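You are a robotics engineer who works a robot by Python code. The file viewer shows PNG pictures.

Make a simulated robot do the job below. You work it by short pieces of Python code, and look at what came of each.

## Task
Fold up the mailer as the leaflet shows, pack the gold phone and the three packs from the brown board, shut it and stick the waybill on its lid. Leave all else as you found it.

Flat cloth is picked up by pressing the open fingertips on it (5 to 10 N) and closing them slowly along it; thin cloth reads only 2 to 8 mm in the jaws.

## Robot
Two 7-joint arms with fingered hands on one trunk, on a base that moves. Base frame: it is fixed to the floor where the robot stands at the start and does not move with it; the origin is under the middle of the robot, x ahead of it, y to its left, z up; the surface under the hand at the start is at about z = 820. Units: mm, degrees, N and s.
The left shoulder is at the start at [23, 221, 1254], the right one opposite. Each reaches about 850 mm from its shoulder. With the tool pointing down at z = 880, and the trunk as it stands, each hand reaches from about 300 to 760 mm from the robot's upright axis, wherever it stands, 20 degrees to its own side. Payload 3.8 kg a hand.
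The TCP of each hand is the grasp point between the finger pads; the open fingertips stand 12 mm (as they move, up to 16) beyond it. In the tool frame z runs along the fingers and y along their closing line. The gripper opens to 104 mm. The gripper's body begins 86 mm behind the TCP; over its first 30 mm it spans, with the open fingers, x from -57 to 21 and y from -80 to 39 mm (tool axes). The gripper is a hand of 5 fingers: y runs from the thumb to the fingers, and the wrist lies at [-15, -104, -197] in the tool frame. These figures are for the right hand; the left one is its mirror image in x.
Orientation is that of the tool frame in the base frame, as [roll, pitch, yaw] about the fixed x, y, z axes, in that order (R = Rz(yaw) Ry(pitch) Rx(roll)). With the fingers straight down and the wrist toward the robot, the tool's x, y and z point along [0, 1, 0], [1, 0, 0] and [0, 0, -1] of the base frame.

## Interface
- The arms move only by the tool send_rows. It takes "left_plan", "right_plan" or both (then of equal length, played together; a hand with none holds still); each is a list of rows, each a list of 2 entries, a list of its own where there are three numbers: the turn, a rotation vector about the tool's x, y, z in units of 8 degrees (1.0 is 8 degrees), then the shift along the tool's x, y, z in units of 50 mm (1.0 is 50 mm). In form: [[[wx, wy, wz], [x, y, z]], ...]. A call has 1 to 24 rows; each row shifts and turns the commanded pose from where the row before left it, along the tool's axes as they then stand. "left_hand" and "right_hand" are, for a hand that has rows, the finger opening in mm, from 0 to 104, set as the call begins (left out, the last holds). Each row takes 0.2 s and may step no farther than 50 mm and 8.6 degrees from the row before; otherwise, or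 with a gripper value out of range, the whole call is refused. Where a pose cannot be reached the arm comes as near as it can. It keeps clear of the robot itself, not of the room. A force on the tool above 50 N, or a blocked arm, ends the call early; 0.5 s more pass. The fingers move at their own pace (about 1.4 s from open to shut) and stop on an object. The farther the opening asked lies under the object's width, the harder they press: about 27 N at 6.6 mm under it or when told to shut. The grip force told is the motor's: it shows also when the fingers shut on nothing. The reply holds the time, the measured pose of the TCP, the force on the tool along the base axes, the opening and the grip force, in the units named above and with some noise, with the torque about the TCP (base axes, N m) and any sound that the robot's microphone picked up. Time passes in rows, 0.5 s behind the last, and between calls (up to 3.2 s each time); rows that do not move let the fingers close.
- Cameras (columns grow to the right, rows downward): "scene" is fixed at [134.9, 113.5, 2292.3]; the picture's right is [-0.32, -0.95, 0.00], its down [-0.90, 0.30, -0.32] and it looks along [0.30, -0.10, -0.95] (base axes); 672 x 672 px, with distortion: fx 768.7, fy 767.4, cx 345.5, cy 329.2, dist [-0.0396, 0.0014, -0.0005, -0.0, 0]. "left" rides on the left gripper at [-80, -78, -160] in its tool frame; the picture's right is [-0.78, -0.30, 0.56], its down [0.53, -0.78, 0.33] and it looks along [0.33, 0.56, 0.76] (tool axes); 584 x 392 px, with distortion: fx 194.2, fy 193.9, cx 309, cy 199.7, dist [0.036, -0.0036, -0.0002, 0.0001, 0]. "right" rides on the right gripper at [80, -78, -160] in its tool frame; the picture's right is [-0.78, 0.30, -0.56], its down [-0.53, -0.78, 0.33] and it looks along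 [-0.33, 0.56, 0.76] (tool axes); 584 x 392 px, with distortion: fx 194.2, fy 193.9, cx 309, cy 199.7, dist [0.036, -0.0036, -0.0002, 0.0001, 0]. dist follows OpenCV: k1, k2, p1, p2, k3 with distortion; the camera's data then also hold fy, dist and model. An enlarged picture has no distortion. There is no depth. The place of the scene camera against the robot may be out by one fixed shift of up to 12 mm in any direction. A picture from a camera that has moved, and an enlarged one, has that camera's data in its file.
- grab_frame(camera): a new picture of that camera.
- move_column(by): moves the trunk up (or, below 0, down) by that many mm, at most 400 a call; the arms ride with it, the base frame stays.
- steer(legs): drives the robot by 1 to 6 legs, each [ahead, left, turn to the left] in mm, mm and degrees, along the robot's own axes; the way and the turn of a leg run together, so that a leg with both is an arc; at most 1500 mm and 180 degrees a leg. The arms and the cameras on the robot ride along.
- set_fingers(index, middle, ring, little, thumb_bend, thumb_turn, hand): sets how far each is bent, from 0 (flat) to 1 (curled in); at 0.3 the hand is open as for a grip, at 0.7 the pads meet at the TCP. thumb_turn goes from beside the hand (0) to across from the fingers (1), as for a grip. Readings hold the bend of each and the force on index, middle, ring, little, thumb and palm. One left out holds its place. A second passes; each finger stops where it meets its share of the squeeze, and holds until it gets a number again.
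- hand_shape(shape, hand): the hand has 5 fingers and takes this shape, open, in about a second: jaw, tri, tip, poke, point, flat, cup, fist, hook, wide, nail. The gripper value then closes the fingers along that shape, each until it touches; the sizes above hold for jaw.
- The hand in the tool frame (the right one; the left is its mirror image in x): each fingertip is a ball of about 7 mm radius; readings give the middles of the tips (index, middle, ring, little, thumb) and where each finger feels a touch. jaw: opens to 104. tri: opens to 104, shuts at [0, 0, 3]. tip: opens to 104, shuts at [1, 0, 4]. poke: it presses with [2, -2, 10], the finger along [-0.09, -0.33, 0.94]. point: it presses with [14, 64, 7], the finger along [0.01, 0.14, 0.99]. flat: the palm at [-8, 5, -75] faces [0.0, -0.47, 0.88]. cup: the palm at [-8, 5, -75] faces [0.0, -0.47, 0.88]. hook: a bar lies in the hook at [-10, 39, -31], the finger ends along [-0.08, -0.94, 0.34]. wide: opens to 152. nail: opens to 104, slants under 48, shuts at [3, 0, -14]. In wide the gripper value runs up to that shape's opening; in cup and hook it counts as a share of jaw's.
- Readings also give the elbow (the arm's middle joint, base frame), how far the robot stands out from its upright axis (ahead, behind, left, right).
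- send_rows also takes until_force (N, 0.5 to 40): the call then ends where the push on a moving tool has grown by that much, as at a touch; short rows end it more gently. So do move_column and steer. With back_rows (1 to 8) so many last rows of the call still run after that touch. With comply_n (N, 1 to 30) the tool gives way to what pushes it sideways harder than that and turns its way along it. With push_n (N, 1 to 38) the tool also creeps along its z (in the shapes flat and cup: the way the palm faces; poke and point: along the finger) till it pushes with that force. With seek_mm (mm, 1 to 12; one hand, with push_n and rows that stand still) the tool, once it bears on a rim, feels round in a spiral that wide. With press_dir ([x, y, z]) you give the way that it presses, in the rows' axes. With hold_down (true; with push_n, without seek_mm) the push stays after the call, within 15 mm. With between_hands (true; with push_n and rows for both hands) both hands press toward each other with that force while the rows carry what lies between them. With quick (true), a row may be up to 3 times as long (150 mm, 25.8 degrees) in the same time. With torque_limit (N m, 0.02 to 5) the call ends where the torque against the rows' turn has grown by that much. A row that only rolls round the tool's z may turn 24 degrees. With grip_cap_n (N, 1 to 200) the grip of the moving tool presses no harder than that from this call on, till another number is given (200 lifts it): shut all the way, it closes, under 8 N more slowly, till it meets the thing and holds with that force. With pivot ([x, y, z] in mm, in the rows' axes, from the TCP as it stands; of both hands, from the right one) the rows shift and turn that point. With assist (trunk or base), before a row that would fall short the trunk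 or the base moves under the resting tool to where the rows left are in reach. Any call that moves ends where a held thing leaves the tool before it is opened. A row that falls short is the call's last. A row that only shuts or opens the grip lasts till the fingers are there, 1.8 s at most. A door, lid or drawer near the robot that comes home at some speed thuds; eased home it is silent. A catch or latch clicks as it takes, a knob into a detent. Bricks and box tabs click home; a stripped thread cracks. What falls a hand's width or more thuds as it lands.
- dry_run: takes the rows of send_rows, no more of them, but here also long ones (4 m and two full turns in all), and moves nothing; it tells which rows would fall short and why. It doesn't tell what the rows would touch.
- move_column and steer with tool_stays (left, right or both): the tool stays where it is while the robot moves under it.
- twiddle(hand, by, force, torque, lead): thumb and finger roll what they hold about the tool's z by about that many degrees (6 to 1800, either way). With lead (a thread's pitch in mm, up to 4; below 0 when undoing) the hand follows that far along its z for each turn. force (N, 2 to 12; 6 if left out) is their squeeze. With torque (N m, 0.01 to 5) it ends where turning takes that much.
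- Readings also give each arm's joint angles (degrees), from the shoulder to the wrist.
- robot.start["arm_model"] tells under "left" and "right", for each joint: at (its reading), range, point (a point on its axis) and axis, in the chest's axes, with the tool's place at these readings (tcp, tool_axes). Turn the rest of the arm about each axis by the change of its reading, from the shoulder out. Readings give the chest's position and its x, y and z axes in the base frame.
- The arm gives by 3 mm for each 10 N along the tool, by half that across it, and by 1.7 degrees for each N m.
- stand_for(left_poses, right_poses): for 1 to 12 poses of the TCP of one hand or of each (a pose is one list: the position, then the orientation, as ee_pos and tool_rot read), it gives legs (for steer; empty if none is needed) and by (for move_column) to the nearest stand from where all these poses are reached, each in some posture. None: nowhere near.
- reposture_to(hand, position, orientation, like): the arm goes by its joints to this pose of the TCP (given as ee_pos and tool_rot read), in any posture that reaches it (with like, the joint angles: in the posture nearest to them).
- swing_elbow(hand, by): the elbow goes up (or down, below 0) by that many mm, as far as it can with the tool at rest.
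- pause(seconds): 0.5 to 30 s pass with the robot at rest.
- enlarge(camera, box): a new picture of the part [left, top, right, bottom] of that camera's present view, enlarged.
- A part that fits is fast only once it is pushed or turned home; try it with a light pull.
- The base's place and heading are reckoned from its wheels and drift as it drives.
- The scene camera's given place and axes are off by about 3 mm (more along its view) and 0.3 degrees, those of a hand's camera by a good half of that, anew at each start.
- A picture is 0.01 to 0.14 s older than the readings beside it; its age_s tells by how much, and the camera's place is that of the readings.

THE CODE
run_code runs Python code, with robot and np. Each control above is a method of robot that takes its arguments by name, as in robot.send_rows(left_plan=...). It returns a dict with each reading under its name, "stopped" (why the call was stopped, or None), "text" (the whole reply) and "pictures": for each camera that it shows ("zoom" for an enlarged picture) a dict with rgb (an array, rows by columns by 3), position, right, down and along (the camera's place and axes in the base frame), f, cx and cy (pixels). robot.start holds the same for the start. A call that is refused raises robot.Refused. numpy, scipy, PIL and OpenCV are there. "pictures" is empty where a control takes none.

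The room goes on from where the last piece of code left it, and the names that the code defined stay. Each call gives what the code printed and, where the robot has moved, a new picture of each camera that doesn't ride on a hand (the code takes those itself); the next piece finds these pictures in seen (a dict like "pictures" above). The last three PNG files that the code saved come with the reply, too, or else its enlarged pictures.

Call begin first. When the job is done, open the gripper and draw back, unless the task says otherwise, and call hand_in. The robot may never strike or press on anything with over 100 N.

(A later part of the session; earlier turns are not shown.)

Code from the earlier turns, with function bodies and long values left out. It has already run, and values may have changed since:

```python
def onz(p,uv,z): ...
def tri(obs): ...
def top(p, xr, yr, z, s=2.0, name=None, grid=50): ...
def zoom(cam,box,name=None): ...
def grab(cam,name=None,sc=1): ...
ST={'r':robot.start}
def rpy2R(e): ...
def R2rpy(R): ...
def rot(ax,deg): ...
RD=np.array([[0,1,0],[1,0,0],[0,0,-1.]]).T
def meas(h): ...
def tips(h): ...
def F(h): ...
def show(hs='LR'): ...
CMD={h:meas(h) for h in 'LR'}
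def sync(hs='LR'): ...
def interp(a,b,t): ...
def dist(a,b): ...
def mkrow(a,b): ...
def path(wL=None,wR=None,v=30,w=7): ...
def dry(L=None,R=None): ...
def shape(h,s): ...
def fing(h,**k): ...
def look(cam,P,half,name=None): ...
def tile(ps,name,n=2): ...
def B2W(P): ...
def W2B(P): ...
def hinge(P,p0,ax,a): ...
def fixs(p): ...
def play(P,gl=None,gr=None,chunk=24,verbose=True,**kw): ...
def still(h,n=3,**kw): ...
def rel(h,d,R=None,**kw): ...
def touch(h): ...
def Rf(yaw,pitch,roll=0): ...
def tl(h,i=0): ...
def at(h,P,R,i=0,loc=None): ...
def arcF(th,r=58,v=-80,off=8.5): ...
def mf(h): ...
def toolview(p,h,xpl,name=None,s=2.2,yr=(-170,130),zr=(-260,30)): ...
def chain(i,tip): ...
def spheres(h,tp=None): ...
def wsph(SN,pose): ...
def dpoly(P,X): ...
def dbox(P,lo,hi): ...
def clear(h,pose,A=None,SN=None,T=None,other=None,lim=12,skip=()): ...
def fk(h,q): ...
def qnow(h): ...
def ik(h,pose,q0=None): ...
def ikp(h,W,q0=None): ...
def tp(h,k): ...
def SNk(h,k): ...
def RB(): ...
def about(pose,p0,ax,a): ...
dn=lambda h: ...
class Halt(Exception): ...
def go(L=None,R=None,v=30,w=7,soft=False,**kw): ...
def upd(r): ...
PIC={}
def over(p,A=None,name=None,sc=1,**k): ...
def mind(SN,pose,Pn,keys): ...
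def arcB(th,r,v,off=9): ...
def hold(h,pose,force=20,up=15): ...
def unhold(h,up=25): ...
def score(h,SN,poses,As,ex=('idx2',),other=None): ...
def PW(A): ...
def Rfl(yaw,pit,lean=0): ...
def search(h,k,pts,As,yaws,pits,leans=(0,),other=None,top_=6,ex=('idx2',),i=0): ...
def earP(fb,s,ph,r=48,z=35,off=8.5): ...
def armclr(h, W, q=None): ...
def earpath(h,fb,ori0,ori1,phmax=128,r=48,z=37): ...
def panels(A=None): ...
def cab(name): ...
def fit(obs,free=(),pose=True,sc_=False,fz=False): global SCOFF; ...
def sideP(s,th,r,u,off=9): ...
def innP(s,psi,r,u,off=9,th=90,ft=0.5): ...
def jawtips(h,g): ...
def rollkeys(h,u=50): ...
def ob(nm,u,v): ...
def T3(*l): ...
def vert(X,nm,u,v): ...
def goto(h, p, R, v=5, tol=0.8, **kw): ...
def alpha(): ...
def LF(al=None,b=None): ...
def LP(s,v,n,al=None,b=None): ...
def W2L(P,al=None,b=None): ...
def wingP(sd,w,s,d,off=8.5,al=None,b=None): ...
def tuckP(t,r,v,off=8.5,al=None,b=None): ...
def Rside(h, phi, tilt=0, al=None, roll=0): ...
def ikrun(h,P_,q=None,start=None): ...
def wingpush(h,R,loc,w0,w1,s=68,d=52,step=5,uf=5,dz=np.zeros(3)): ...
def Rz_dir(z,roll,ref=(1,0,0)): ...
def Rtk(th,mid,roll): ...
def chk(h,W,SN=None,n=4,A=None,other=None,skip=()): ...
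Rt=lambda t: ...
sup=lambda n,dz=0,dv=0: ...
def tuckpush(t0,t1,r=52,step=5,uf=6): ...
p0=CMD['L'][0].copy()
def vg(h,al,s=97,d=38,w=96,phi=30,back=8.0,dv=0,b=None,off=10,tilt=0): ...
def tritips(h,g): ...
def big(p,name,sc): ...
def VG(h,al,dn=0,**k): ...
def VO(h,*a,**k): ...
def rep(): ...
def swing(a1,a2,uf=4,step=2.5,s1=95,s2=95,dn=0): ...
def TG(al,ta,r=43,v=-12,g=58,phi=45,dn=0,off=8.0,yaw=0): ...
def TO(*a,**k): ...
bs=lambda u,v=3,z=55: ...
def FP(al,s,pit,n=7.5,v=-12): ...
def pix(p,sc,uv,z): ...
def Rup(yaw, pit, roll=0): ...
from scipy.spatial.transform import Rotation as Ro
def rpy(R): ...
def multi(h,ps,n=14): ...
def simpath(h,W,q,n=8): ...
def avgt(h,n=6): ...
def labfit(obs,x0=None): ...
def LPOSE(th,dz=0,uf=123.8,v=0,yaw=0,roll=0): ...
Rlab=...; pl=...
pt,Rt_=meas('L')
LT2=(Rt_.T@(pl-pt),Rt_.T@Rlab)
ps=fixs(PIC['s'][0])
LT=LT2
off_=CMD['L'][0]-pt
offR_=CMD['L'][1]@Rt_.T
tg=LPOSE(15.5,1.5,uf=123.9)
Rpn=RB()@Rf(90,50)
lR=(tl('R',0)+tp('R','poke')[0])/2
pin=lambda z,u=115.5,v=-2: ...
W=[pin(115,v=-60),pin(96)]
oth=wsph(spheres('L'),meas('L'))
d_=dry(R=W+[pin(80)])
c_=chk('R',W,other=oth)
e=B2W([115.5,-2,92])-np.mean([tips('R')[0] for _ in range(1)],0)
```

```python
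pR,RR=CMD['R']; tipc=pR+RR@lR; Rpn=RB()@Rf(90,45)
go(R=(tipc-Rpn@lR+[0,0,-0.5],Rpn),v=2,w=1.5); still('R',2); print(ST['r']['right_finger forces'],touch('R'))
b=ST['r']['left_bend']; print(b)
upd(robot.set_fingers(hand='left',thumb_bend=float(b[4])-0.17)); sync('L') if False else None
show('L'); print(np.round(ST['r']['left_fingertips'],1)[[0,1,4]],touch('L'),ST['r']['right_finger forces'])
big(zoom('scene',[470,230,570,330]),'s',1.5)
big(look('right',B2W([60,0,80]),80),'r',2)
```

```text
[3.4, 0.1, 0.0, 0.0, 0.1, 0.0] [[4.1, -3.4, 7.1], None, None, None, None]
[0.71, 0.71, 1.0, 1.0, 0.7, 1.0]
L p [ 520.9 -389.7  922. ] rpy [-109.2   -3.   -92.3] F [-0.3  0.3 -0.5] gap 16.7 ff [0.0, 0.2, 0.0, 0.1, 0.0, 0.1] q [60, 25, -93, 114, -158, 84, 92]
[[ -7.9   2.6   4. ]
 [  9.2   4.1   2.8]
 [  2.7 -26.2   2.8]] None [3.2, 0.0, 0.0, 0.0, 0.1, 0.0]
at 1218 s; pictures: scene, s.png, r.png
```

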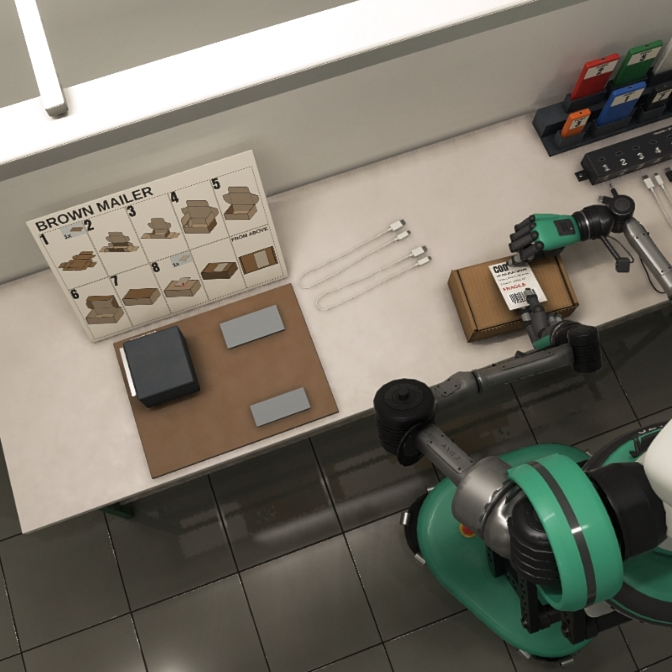

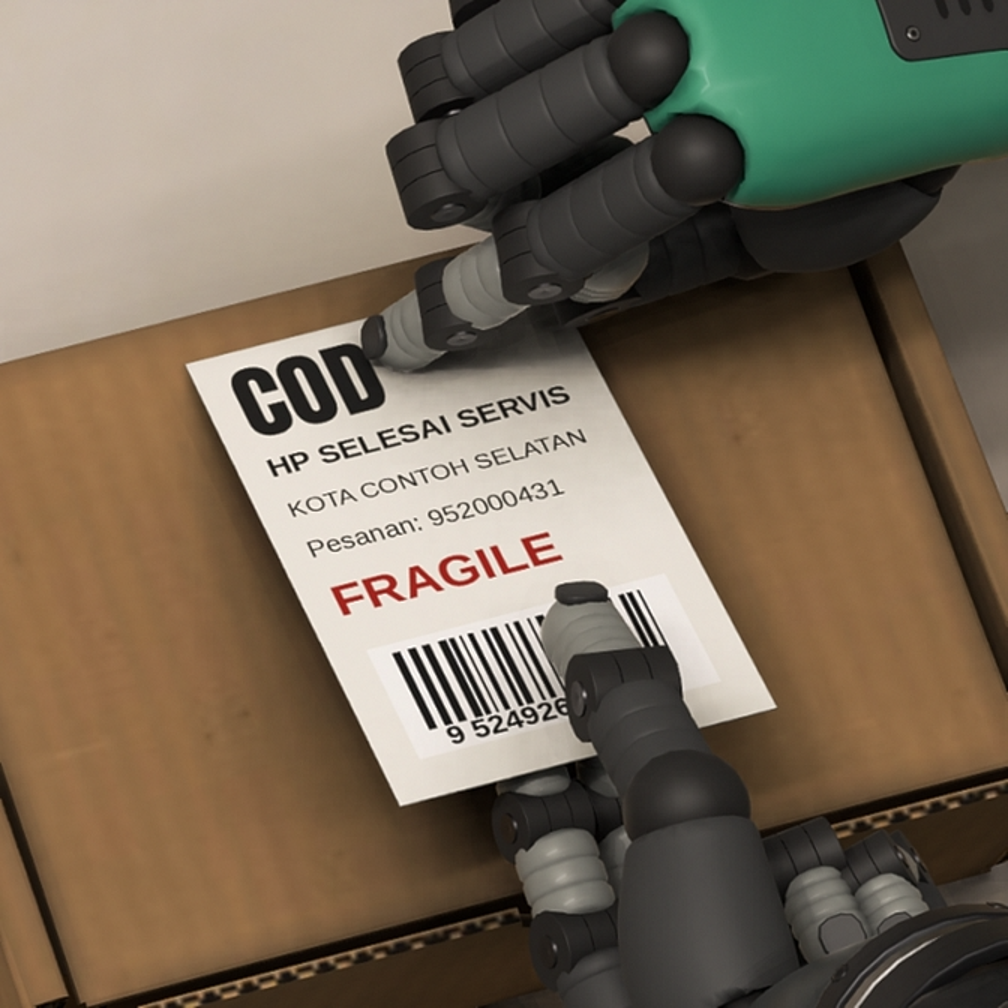

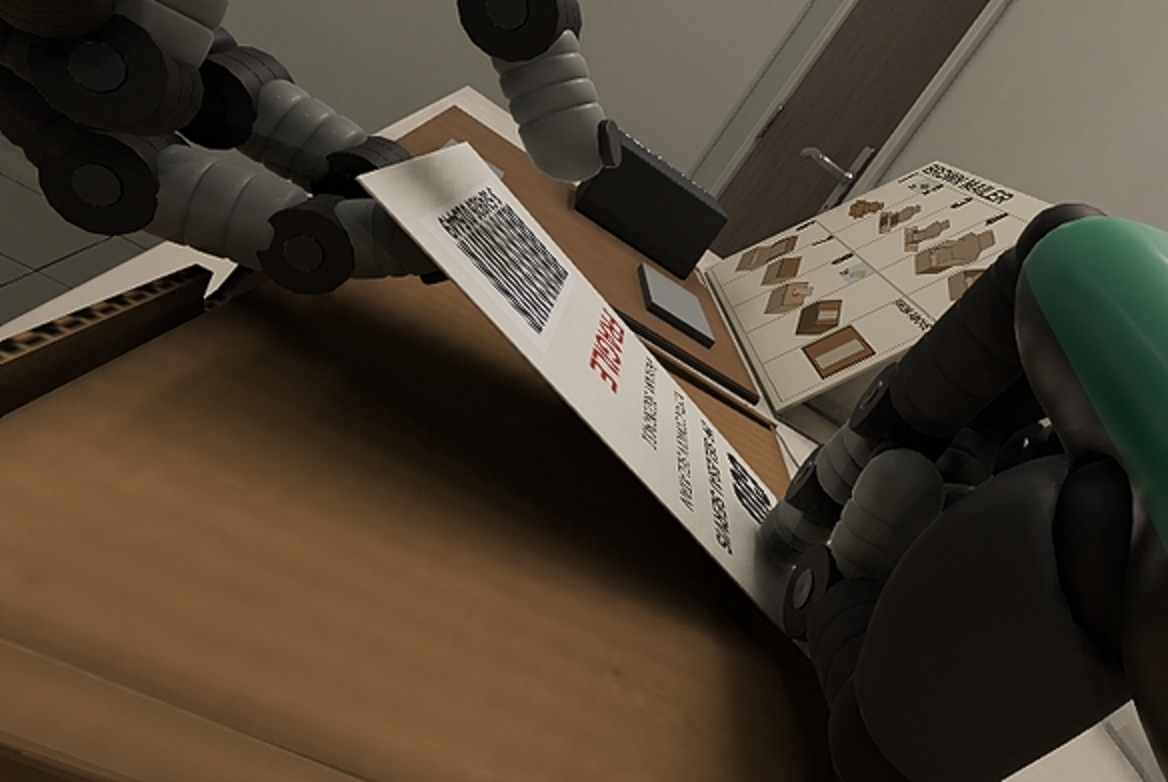

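```python
pL,RL=CMD['L']; lm=np.array([0.6,3.4,3.4]); c0=pL+RL@lm; print(W2B(c0))
def wd(du,dz,dp):
    R=RB()@rot('y',dp)@RB().T@RL; return (c0+RB()@[du,0,dz]-R@lm,R)
W=[wd(-4,-4,5),wd(-9,-9,10),wd(-13,-12,13),wd(-20,-13,13),wd(-30,-13,13)]
print([clear('L',w,lim=8) for w in W]); d_=dry(L=W); print(d_); assert 'every row' in d_
go(L=W[:3],v=1.5,w=1.5,until_force=3,soft=True); still('L',2); print(W2B(tips('L'))[[0,1]].round(1),ST['r']['left_finger forces'],ST['r']['right_finger forces'])
big(zoom('scene',[470,230,570,330]),'s',1.5)
big(look('right',B2W([60,0,80]),80),'r',2)
```

```text
[25.9 -1.8 94.8]
['f:6.7(mid1)', 'f:3.9(mid1)', 'f:1.5(mid1) lid:6.9(mid2) tuck:6.9(mid2)', 'f:1.7(mid2) lid:6.9(mid2) tuck:6.9(mid2)', 'f:3.1(idx2)']
every row is in reach
left fingertips at the last pose, as now bent (base frame): [[494.0, -380.0, 904.0], [492.0, -397.0, 904.0], [437.0, -410.0, 949.0], [433.0, -421.0, 953.0], [508.0, -391.0, 929.0]]
[[ 14.7   7.1  83.3]
 [ 13.  -10.   85.3]] [0.0, 2.6, 0.1, 0.0, 0.0, 0.0] [1.5, 0.0, 0.0, 0.1, 0.0, 0.1]
at 1221 s; pictures: scene, s.png, r.png
```

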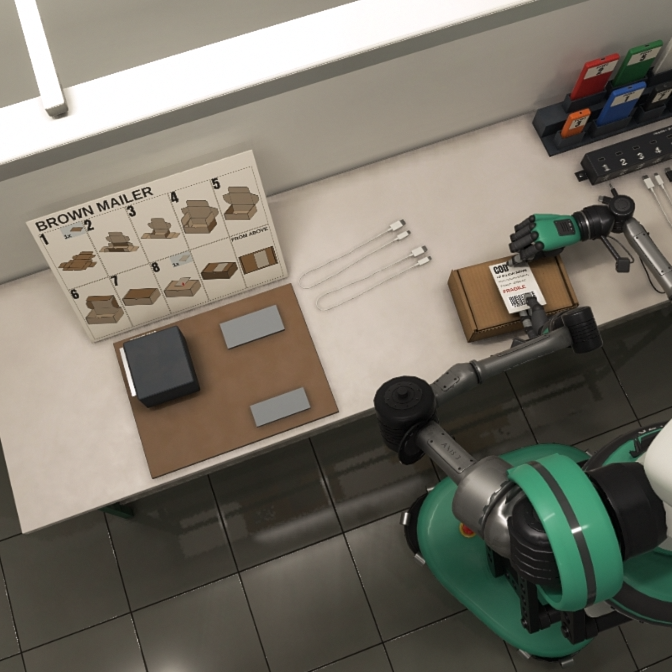

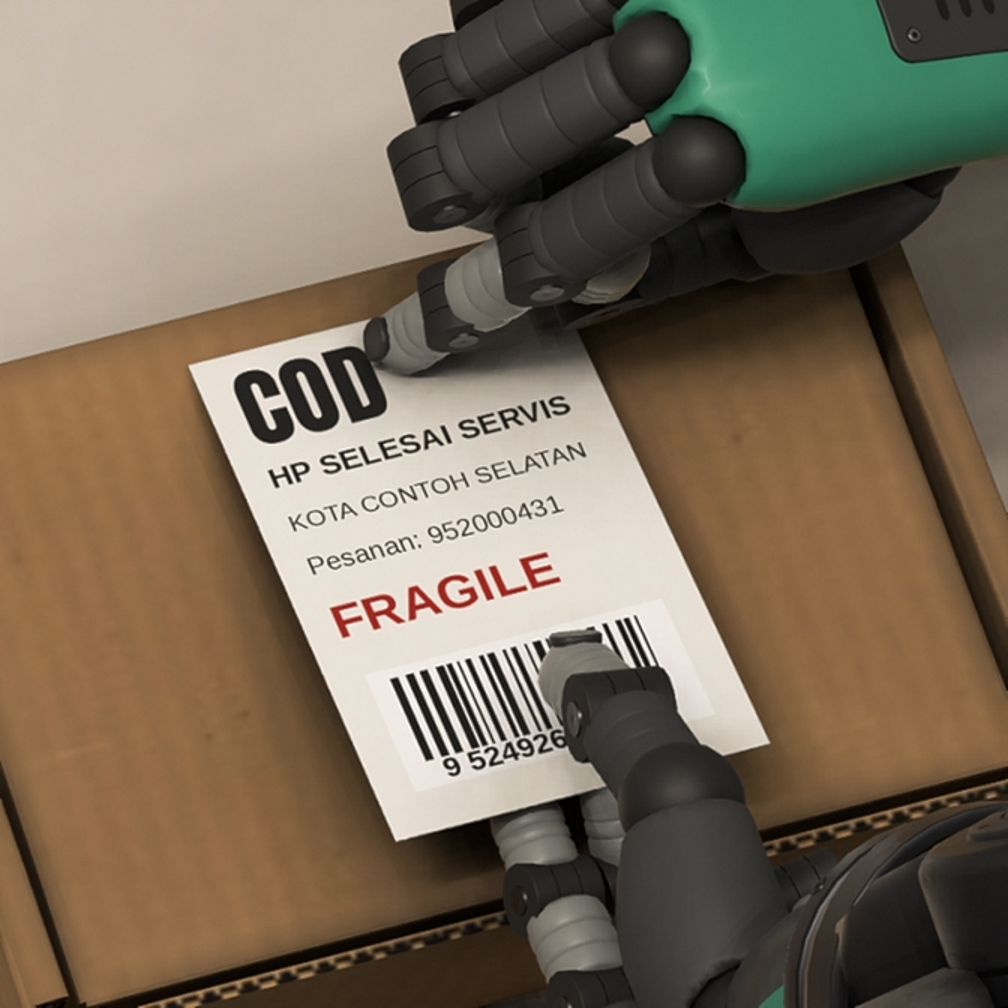

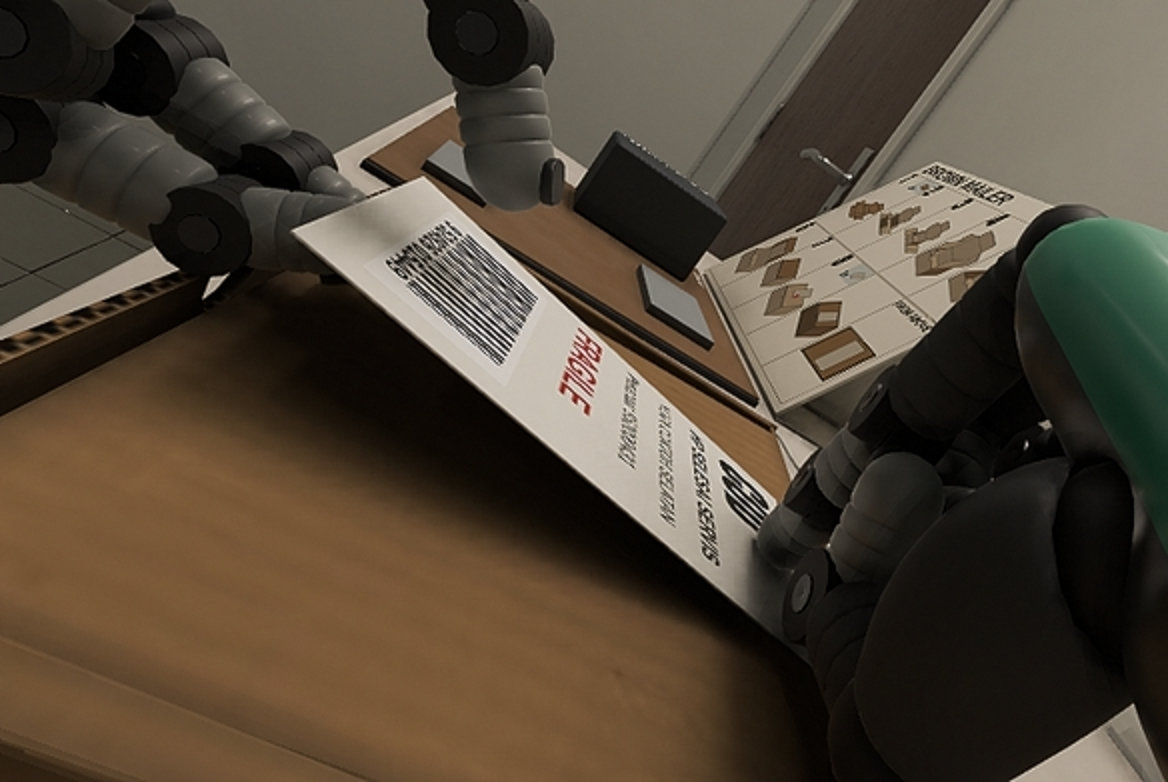

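```python
rel('R',[0,0,-0.7],v=1)
go(L=[wd(-13,-9.5,15),wd(-18,-10,17),wd(-24,-10.5,18),wd(-32,-10,18)],v=1.5,w=1.5,until_force=3,soft=True); still('L',2); print(W2B(tips('L'))[[0,1]].round(1),ST['r']['left_finger forces'],ST['r']['right_finger forces'])
big(zoom('scene',[470,230,570,330]),'s',1.5)
big(look('right',B2W([60,0,80]),80),'r',2)
```

```text
[[-5.   9.  85.2]
 [-5.9 -7.5 86. ]] [0.0, 0.1, 0.0, 0.0, 0.0, 0.1] [0.2, 0.0, 0.0, 0.0, 0.0, 0.0]
at 1226 s; pictures: scene, s.png, r.png
```

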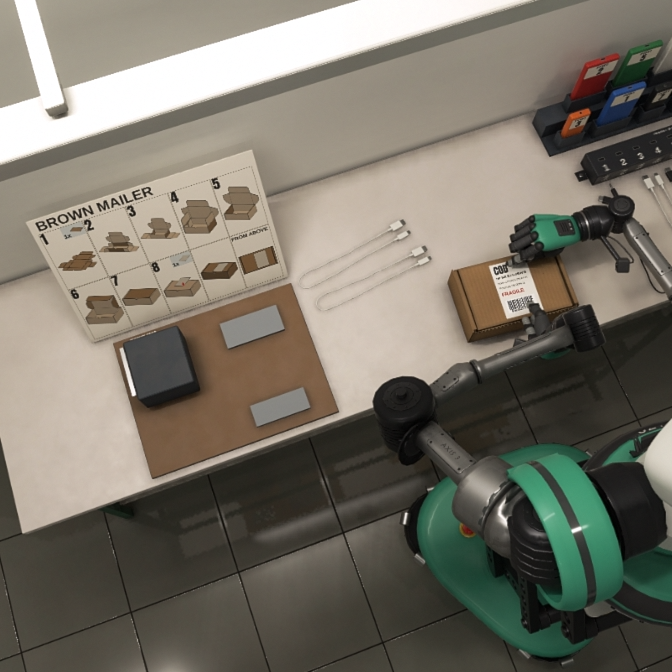

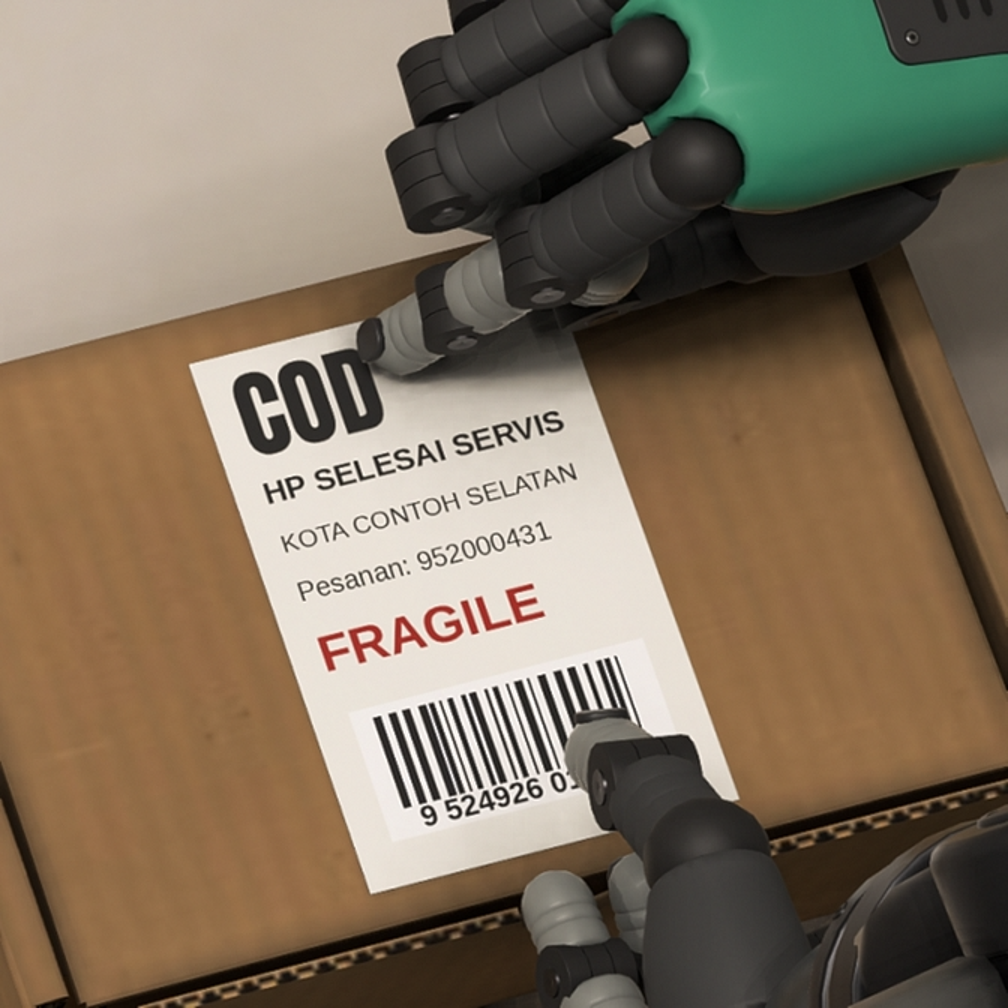

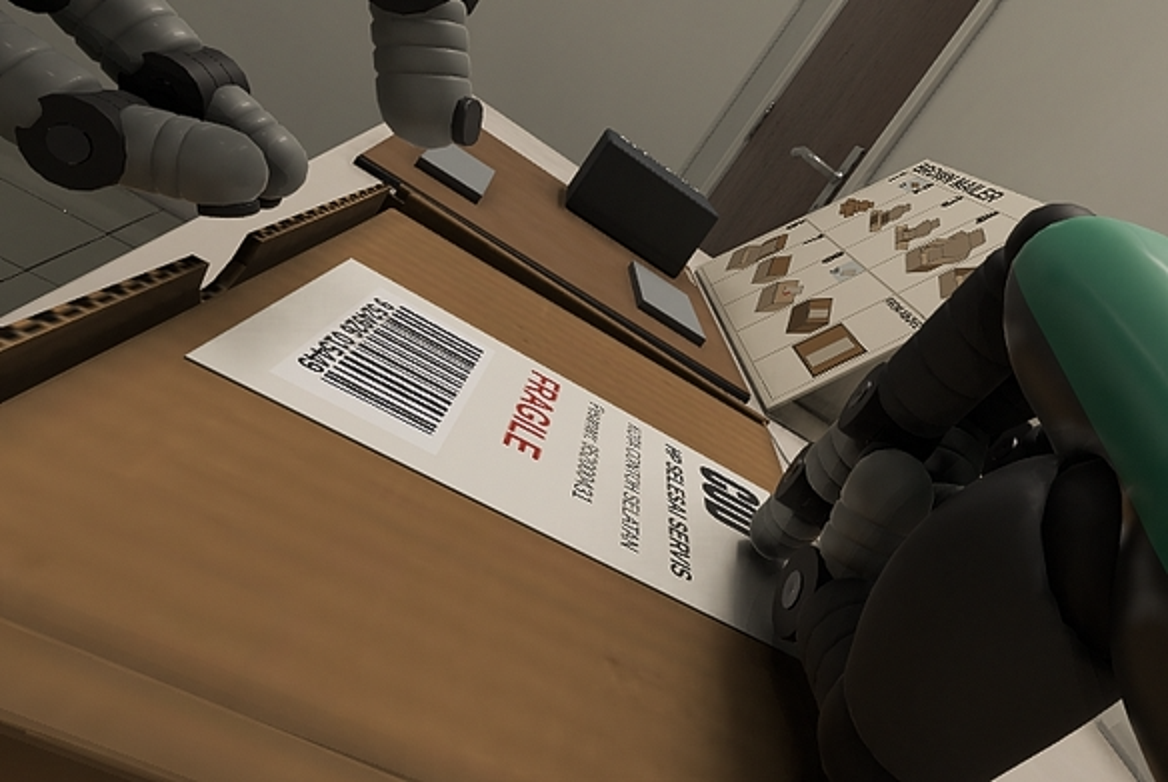

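```python
rel('R',[0,0,25],v=5)
W=[(CMD['L'][0]+[0,0,50],CMD['L'][1]),(np.array([540,-230,1030.]),Rup(-30,25))]; d_=dry(L=W); print(d_,chk('L',W,other=wsph(spheres('R'),meas('R')))); assert 'every row' in d_
go(L=W,v=20,w=6); rel('R',[0,-90,30],v=20)
big(zoom('scene',[435,220,590,375]),'s',1.5)
top(fixs(PIC['s'][0]),(470,660),(-520,-260),892,3.5,'t.png',grid=0)
```

```text
every row is in reach
left fingertips at the last pose, as now bent (base frame): [[546.0, -224.0, 1026.0], [536.0, -238.0, 1025.0], [477.0, -222.0, 1062.0], [468.0, -230.0, 1065.0], [551.0, -240.0, 1056.0]] []
at 1231 s; pictures: scene, s.png, t.png
```

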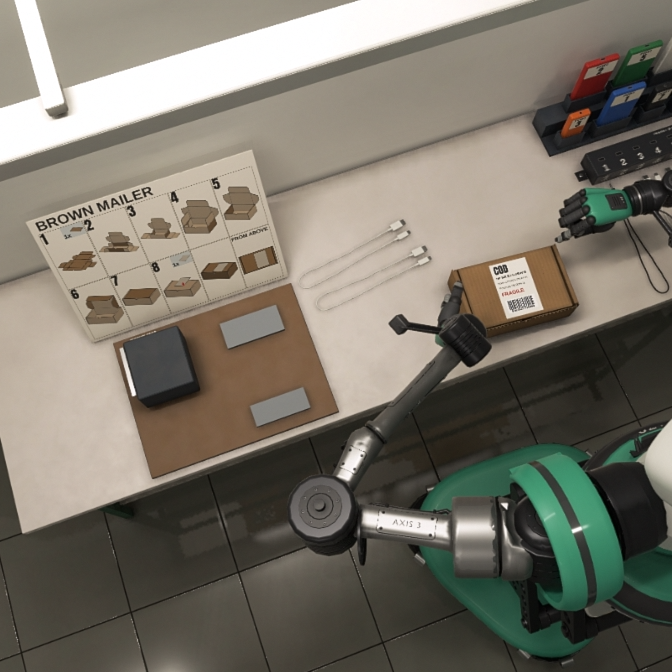

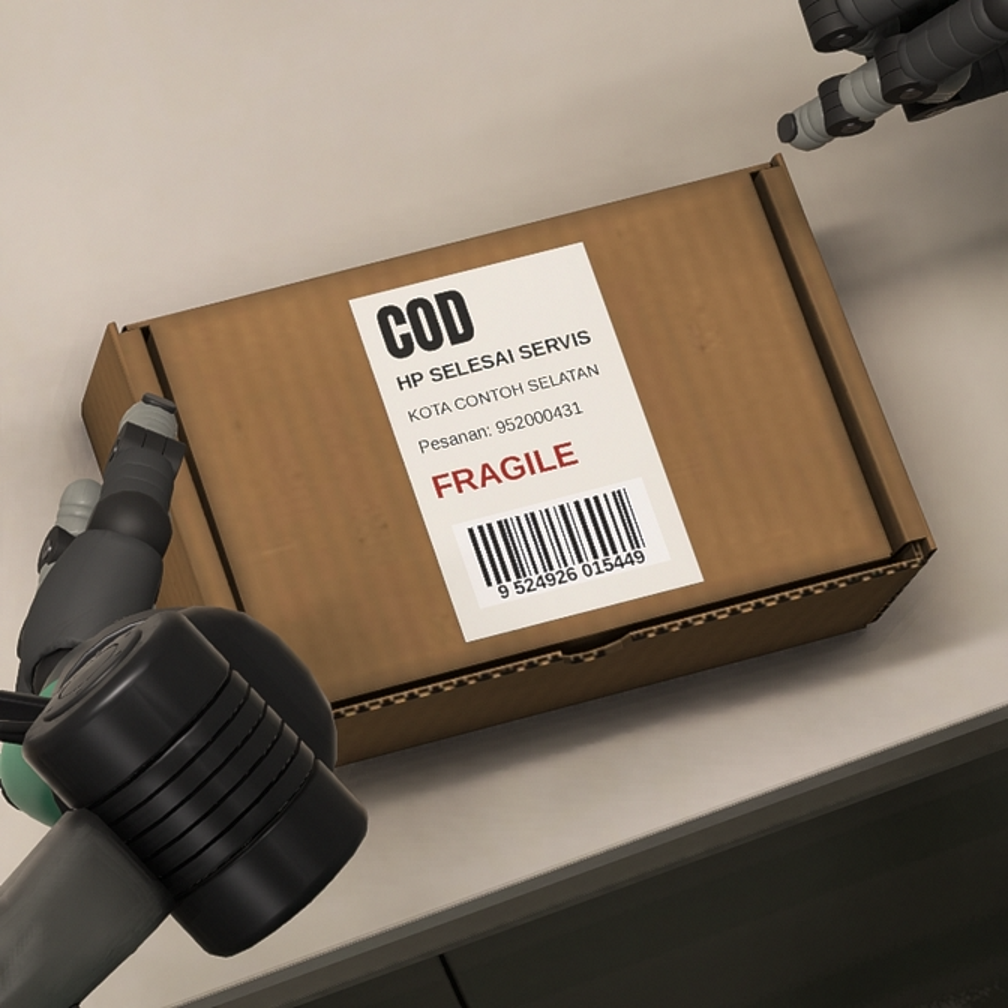

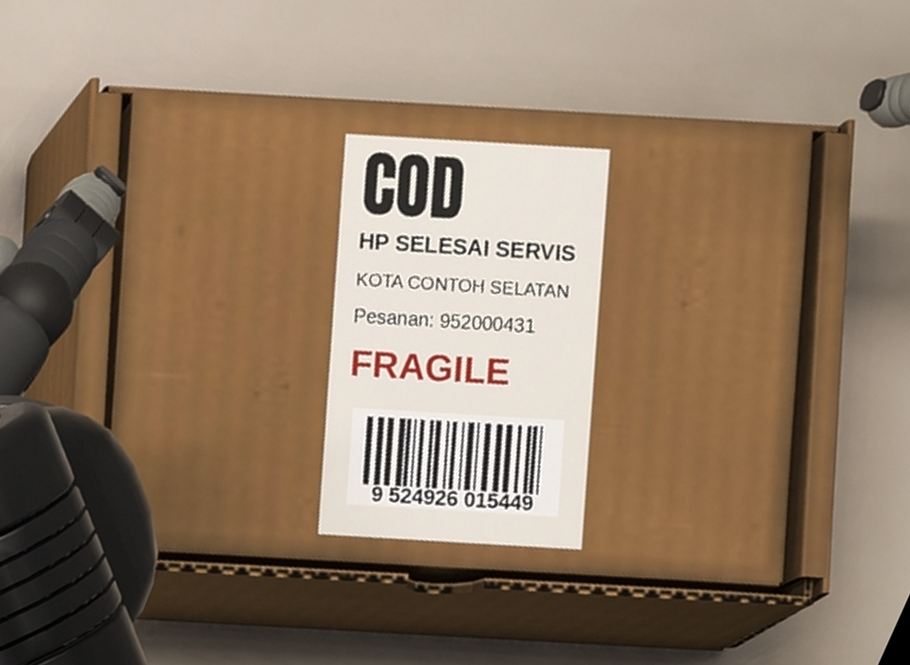

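```python
W=[(np.array([540,-130,1040.]),Rup(-45,20))]; go(L=W,v=25)
Rpn=RB()@Rf(90,35)
pin=lambda u,v,z: at('R',B2W([u,v,z]),Rpn,loc=lR)
def press(u,v,f=9,hold_=1.0):
    zs=67.5+4*u/131+8
    go(R=pin(u,v,zs+9),v=15,until_force=3,soft=True) if False else go(R=pin(u,v,zs+9),v=15)
    r=go(R=pin(u,v,zs-11),v=2.5,until_force=f,soft=True,verbose=False)
    still('R',int(hold_*5)); print((u,v),W2B(tips('R')[0]).round(1),mf('R'),ST['r']['right_finger forces'],[l for l in r['text'].split('\n') if 'heard' in l])
    p,R=CMD['R']; go(R=(np.r_[p[:2],pin(u,v,zs+9)[0][2]],R),v=8)
go(R=pin(66,-40,110),v=20)
press(66,-2,9)
big(zoom('scene',[435,220,590,375]),'s',1.5)
big(look('right',B2W([60,0,70]),80),'r',2)
```

```text
>> stopped in row 8 (right hand): the force on the tool changed by as much as was asked; the commanded pose now lies on the row's line, as far along as the tool got
(66, -2) [66.3 -0.8 75.1] [ 0.1 -0.5  2.9] [2.8, 0.0, 0.1, 0.0, 0.0, 0.1] []
at 1240 s; pictures: scene, s.png, r.png
```

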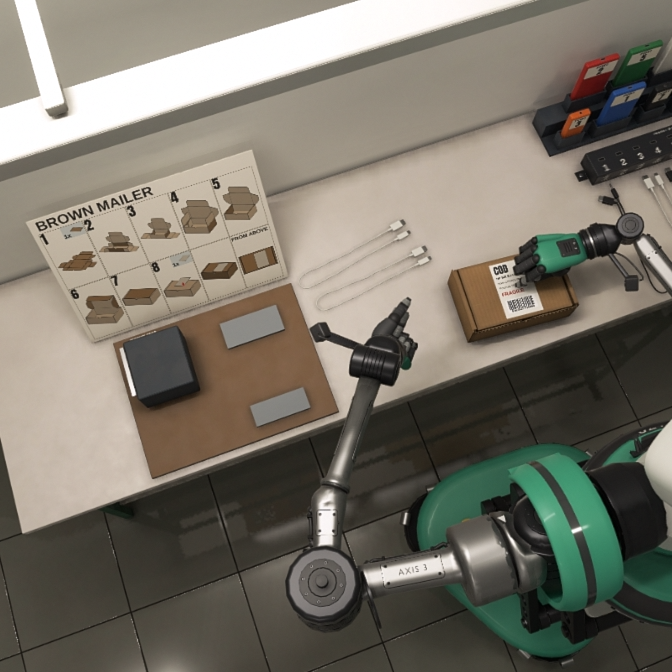

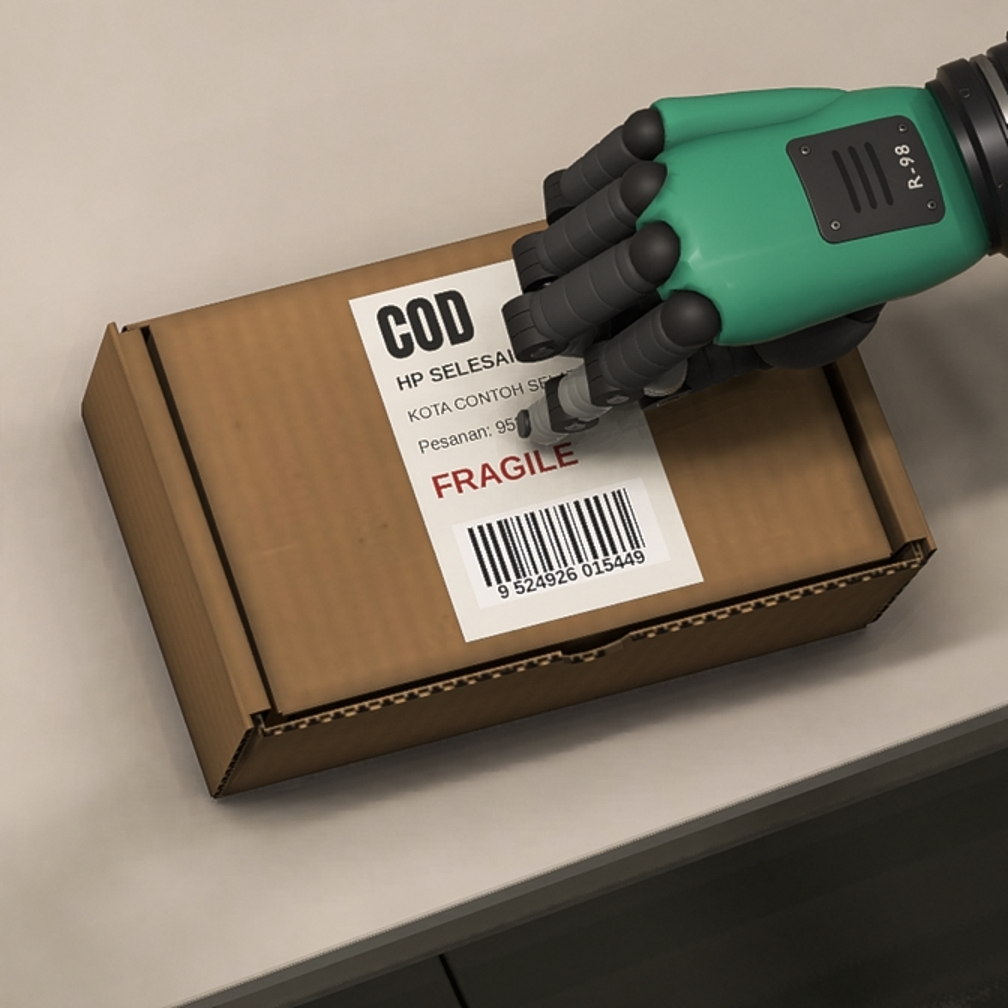

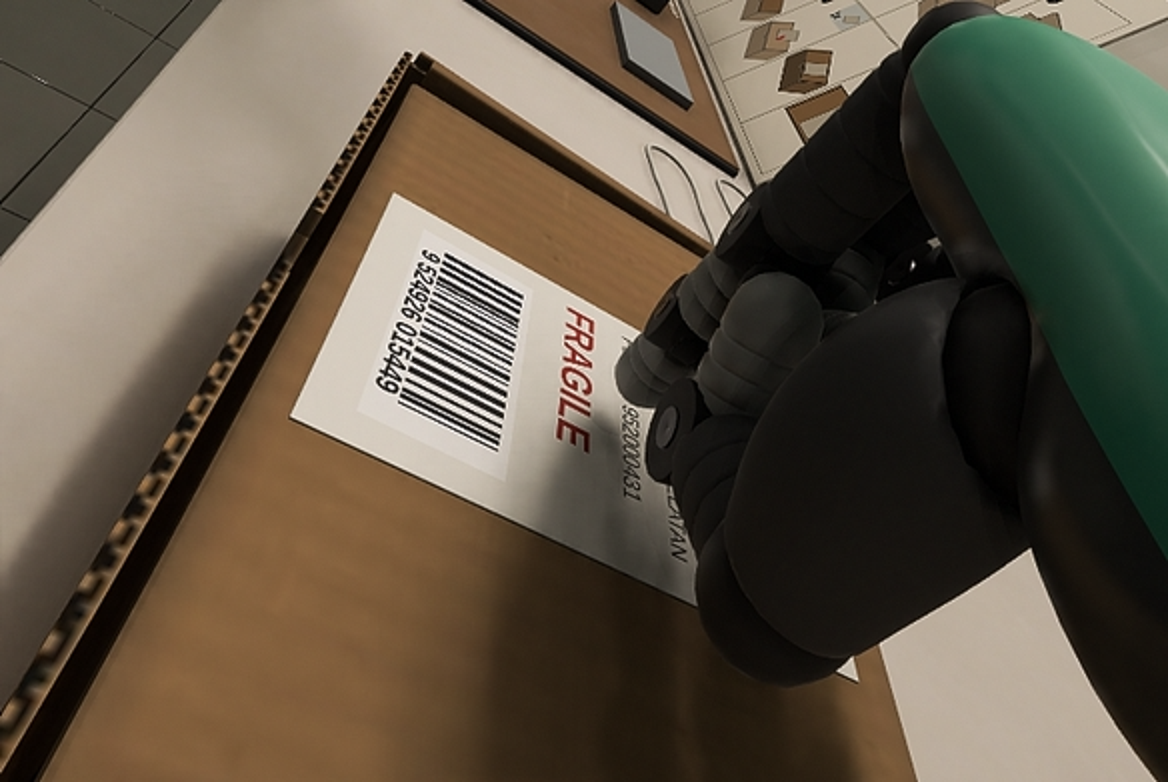

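```python
def press(u,v,f=9,n=9):
    zs=67.5+4*u/131+7
    go(R=pin(u,v,zs+9),v=20); go(R=pin(u,v,zs+0.5),v=4)
    r=still('R',n,push_n=f,press_dir=dn('R'),verbose=False); print((u,v),W2B(tips('R')[0]).round(1),F('R').round(1),ST['r']['right_finger forces'][0],r['stopped'])
    sync('R'); p,R=CMD['R']; go(R=(np.r_[p[:2],pin(u,v,zs+10)[0][2]],Rpn),v=6)
for u,v in ((65,-2),(112,26),(112,-2),(112,-30),(81,-30),(49,-30),(18,-30),(18,-2),(18,26),(49,26),(81,26),(88,-2),(42,-2)):
    press(u,v)
rel('R',[0,-110,40],v=20)
big(zoom('scene',[435,220,590,375]),'s',1.5)
big(look('right',B2W([60,0,70]),90),'r',2)
```

```text
(65, -2) [65.1 -1.9 74. ] [-1.  -0.7 10.4] 10.2 None
(112, 26) [113.7  27.   76.7] [-1.6 -1.5  6.3] 7.4 None
(112, -2) [111.6  -0.1  75.6] [-0.8  0.9  9.6] 10.2 None
(112, -30) [111.3 -28.4  77. ] [-1.9 -0.8  8.8] 9.1 None
(81, -30) [ 82.  -29.2  76.3] [-0.5  0.   9.7] 9.4 None
(49, -30) [ 49.6 -29.9  72.7] [-0.2 -0.4 10.5] 9.7 None
(18, -30) [ 16.3 -30.   70.9] [-2.2 -1.8  9.4] 9.3 None
(18, -2) [16.5 -0.3 71.7] [-0.1  0.1  8.6] 9.1 None
(18, 26) [19.1 26.3 72.7] [-3.7 -5.   9.8] 10.3 None
(49, 26) [48.1 26.8 72.4] [-0.3  0.8  8.1] 8.4 None
(81, 26) [81.  27.2 74.3] [-0.8 -0.1  9.5] 9.5 None
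(88, -2) [87.6 -4.9 73.9] [-0.2 -1.8  8.7] 9.6 None
(42, -2) [41.5 -0.1 73.4] [-0.5  0.3  8.4] 7.9 None
at 1308 s; pictures: scene, s.png, r.png
```

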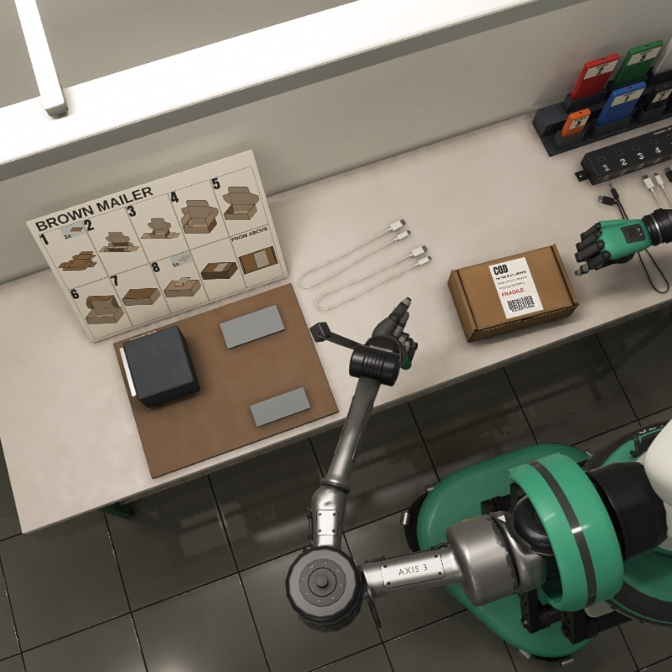

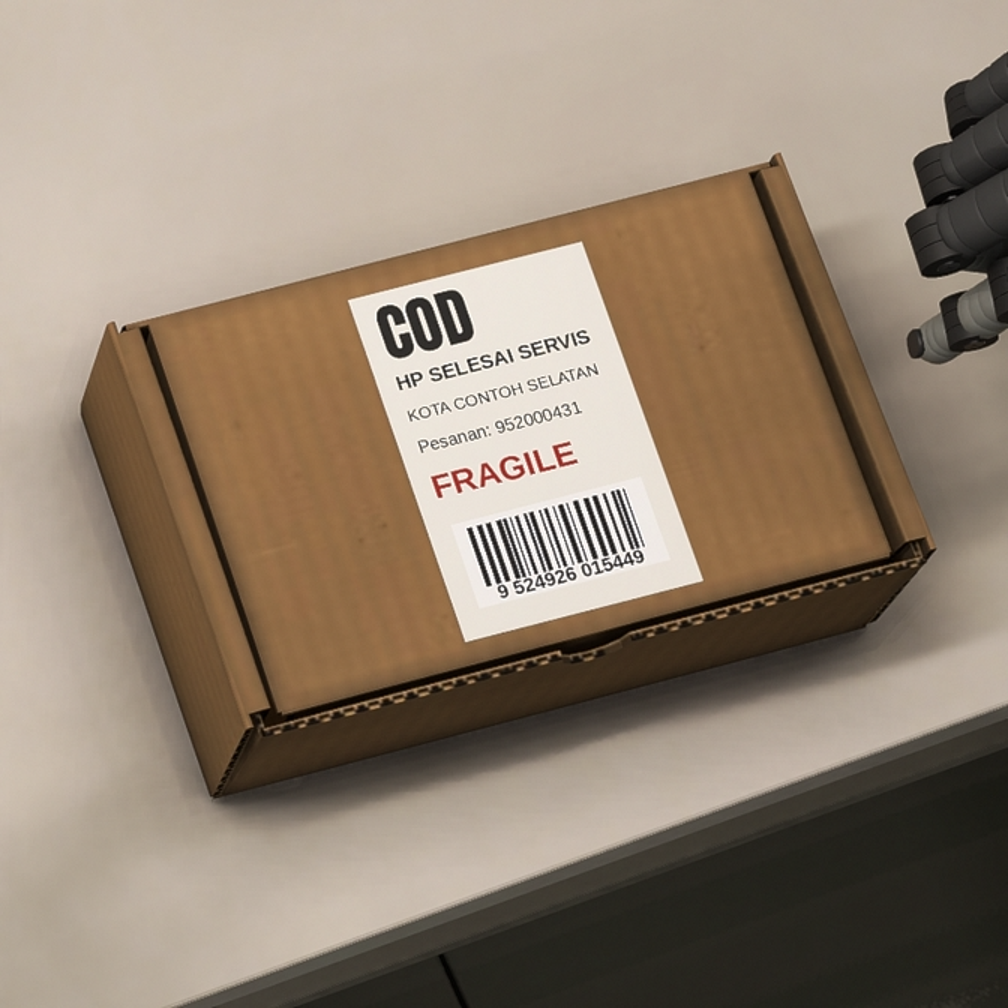

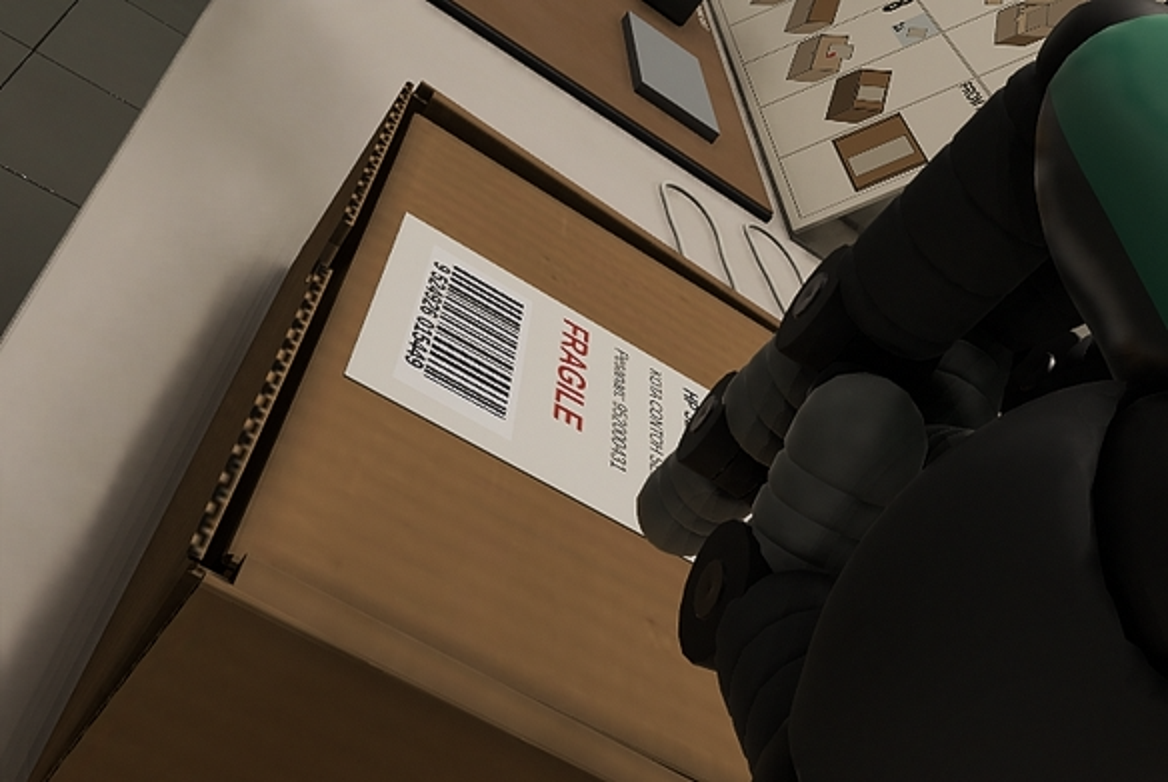

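```python
import inspect
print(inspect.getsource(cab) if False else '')
show()
cab('cab_now')
grab('scene','sc_now',1.5)
```

```text
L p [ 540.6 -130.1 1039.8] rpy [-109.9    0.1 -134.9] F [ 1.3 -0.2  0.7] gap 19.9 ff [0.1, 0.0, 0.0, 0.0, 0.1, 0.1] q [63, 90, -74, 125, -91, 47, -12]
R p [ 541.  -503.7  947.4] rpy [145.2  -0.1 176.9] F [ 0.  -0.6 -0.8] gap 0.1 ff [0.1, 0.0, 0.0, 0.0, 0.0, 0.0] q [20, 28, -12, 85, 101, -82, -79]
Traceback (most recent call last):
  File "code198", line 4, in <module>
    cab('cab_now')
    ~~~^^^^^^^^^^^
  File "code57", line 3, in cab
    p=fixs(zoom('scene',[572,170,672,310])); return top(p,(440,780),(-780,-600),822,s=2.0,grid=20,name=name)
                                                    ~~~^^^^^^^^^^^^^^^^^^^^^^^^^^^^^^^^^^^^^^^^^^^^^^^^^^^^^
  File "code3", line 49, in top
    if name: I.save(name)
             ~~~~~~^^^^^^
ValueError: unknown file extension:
at 1308 s; pictures: 1366_zoom.png
```

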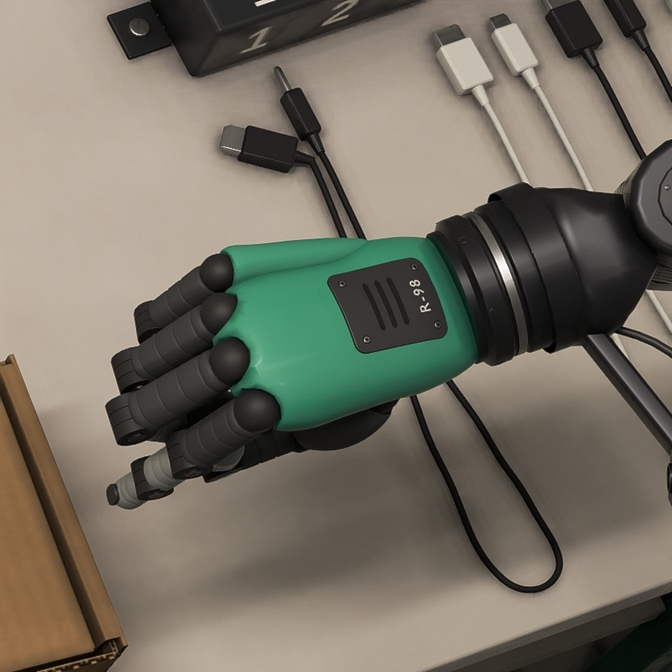

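```python
cab('cab_now.png')
p=grab('scene','sc_now',1.5)
p0=robot.start['pictures']['scene']
top(fixs(p0),(440,780),(-780,-600),822,s=2.0,grid=20,name='cab_start.png')
print(lR, [k for k in PIC.keys()][-20:])
import types
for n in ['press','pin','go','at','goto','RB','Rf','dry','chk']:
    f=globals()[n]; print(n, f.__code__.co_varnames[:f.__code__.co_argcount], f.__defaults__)
```

```text
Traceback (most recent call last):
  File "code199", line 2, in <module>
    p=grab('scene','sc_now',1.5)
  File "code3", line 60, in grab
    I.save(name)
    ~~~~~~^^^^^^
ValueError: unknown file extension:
at 1308 s; pictures: cab_now.png
```

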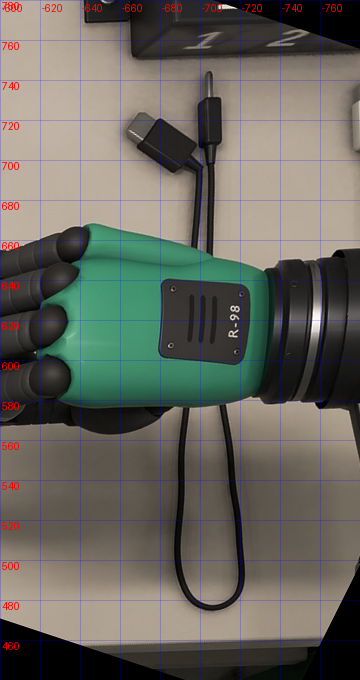

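```python
p=grab('scene','sc_now.png',1.5)
p0=robot.start['pictures']['scene']
top(fixs(p0),(440,780),(-780,-600),822,s=2.0,grid=20,name='cab_start.png')
print(lR, [k for k in PIC.keys()][-20:])
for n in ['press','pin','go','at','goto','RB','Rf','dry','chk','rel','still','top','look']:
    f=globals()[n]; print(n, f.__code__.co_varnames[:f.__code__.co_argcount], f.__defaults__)
print(RD, RB(), Rf(90,35), Rf(0,0),sep='\n')
```

```text
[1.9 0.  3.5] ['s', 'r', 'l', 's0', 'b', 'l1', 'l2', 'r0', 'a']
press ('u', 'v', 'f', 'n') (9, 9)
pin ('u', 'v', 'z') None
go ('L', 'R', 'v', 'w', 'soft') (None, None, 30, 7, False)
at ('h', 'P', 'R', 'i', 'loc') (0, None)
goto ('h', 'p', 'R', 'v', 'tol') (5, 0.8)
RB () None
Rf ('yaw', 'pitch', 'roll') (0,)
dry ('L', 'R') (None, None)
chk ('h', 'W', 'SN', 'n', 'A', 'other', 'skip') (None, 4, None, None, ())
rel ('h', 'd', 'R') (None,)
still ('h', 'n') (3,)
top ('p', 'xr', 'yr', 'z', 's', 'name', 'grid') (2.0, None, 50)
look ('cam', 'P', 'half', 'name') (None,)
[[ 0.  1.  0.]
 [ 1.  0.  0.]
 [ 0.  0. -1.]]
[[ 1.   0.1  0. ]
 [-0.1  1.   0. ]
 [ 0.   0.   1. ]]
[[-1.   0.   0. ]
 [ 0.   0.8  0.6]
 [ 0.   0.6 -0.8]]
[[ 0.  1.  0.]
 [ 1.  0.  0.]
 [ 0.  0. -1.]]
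at 1308 s; pictures: sc_now.png, cab_start.png
```

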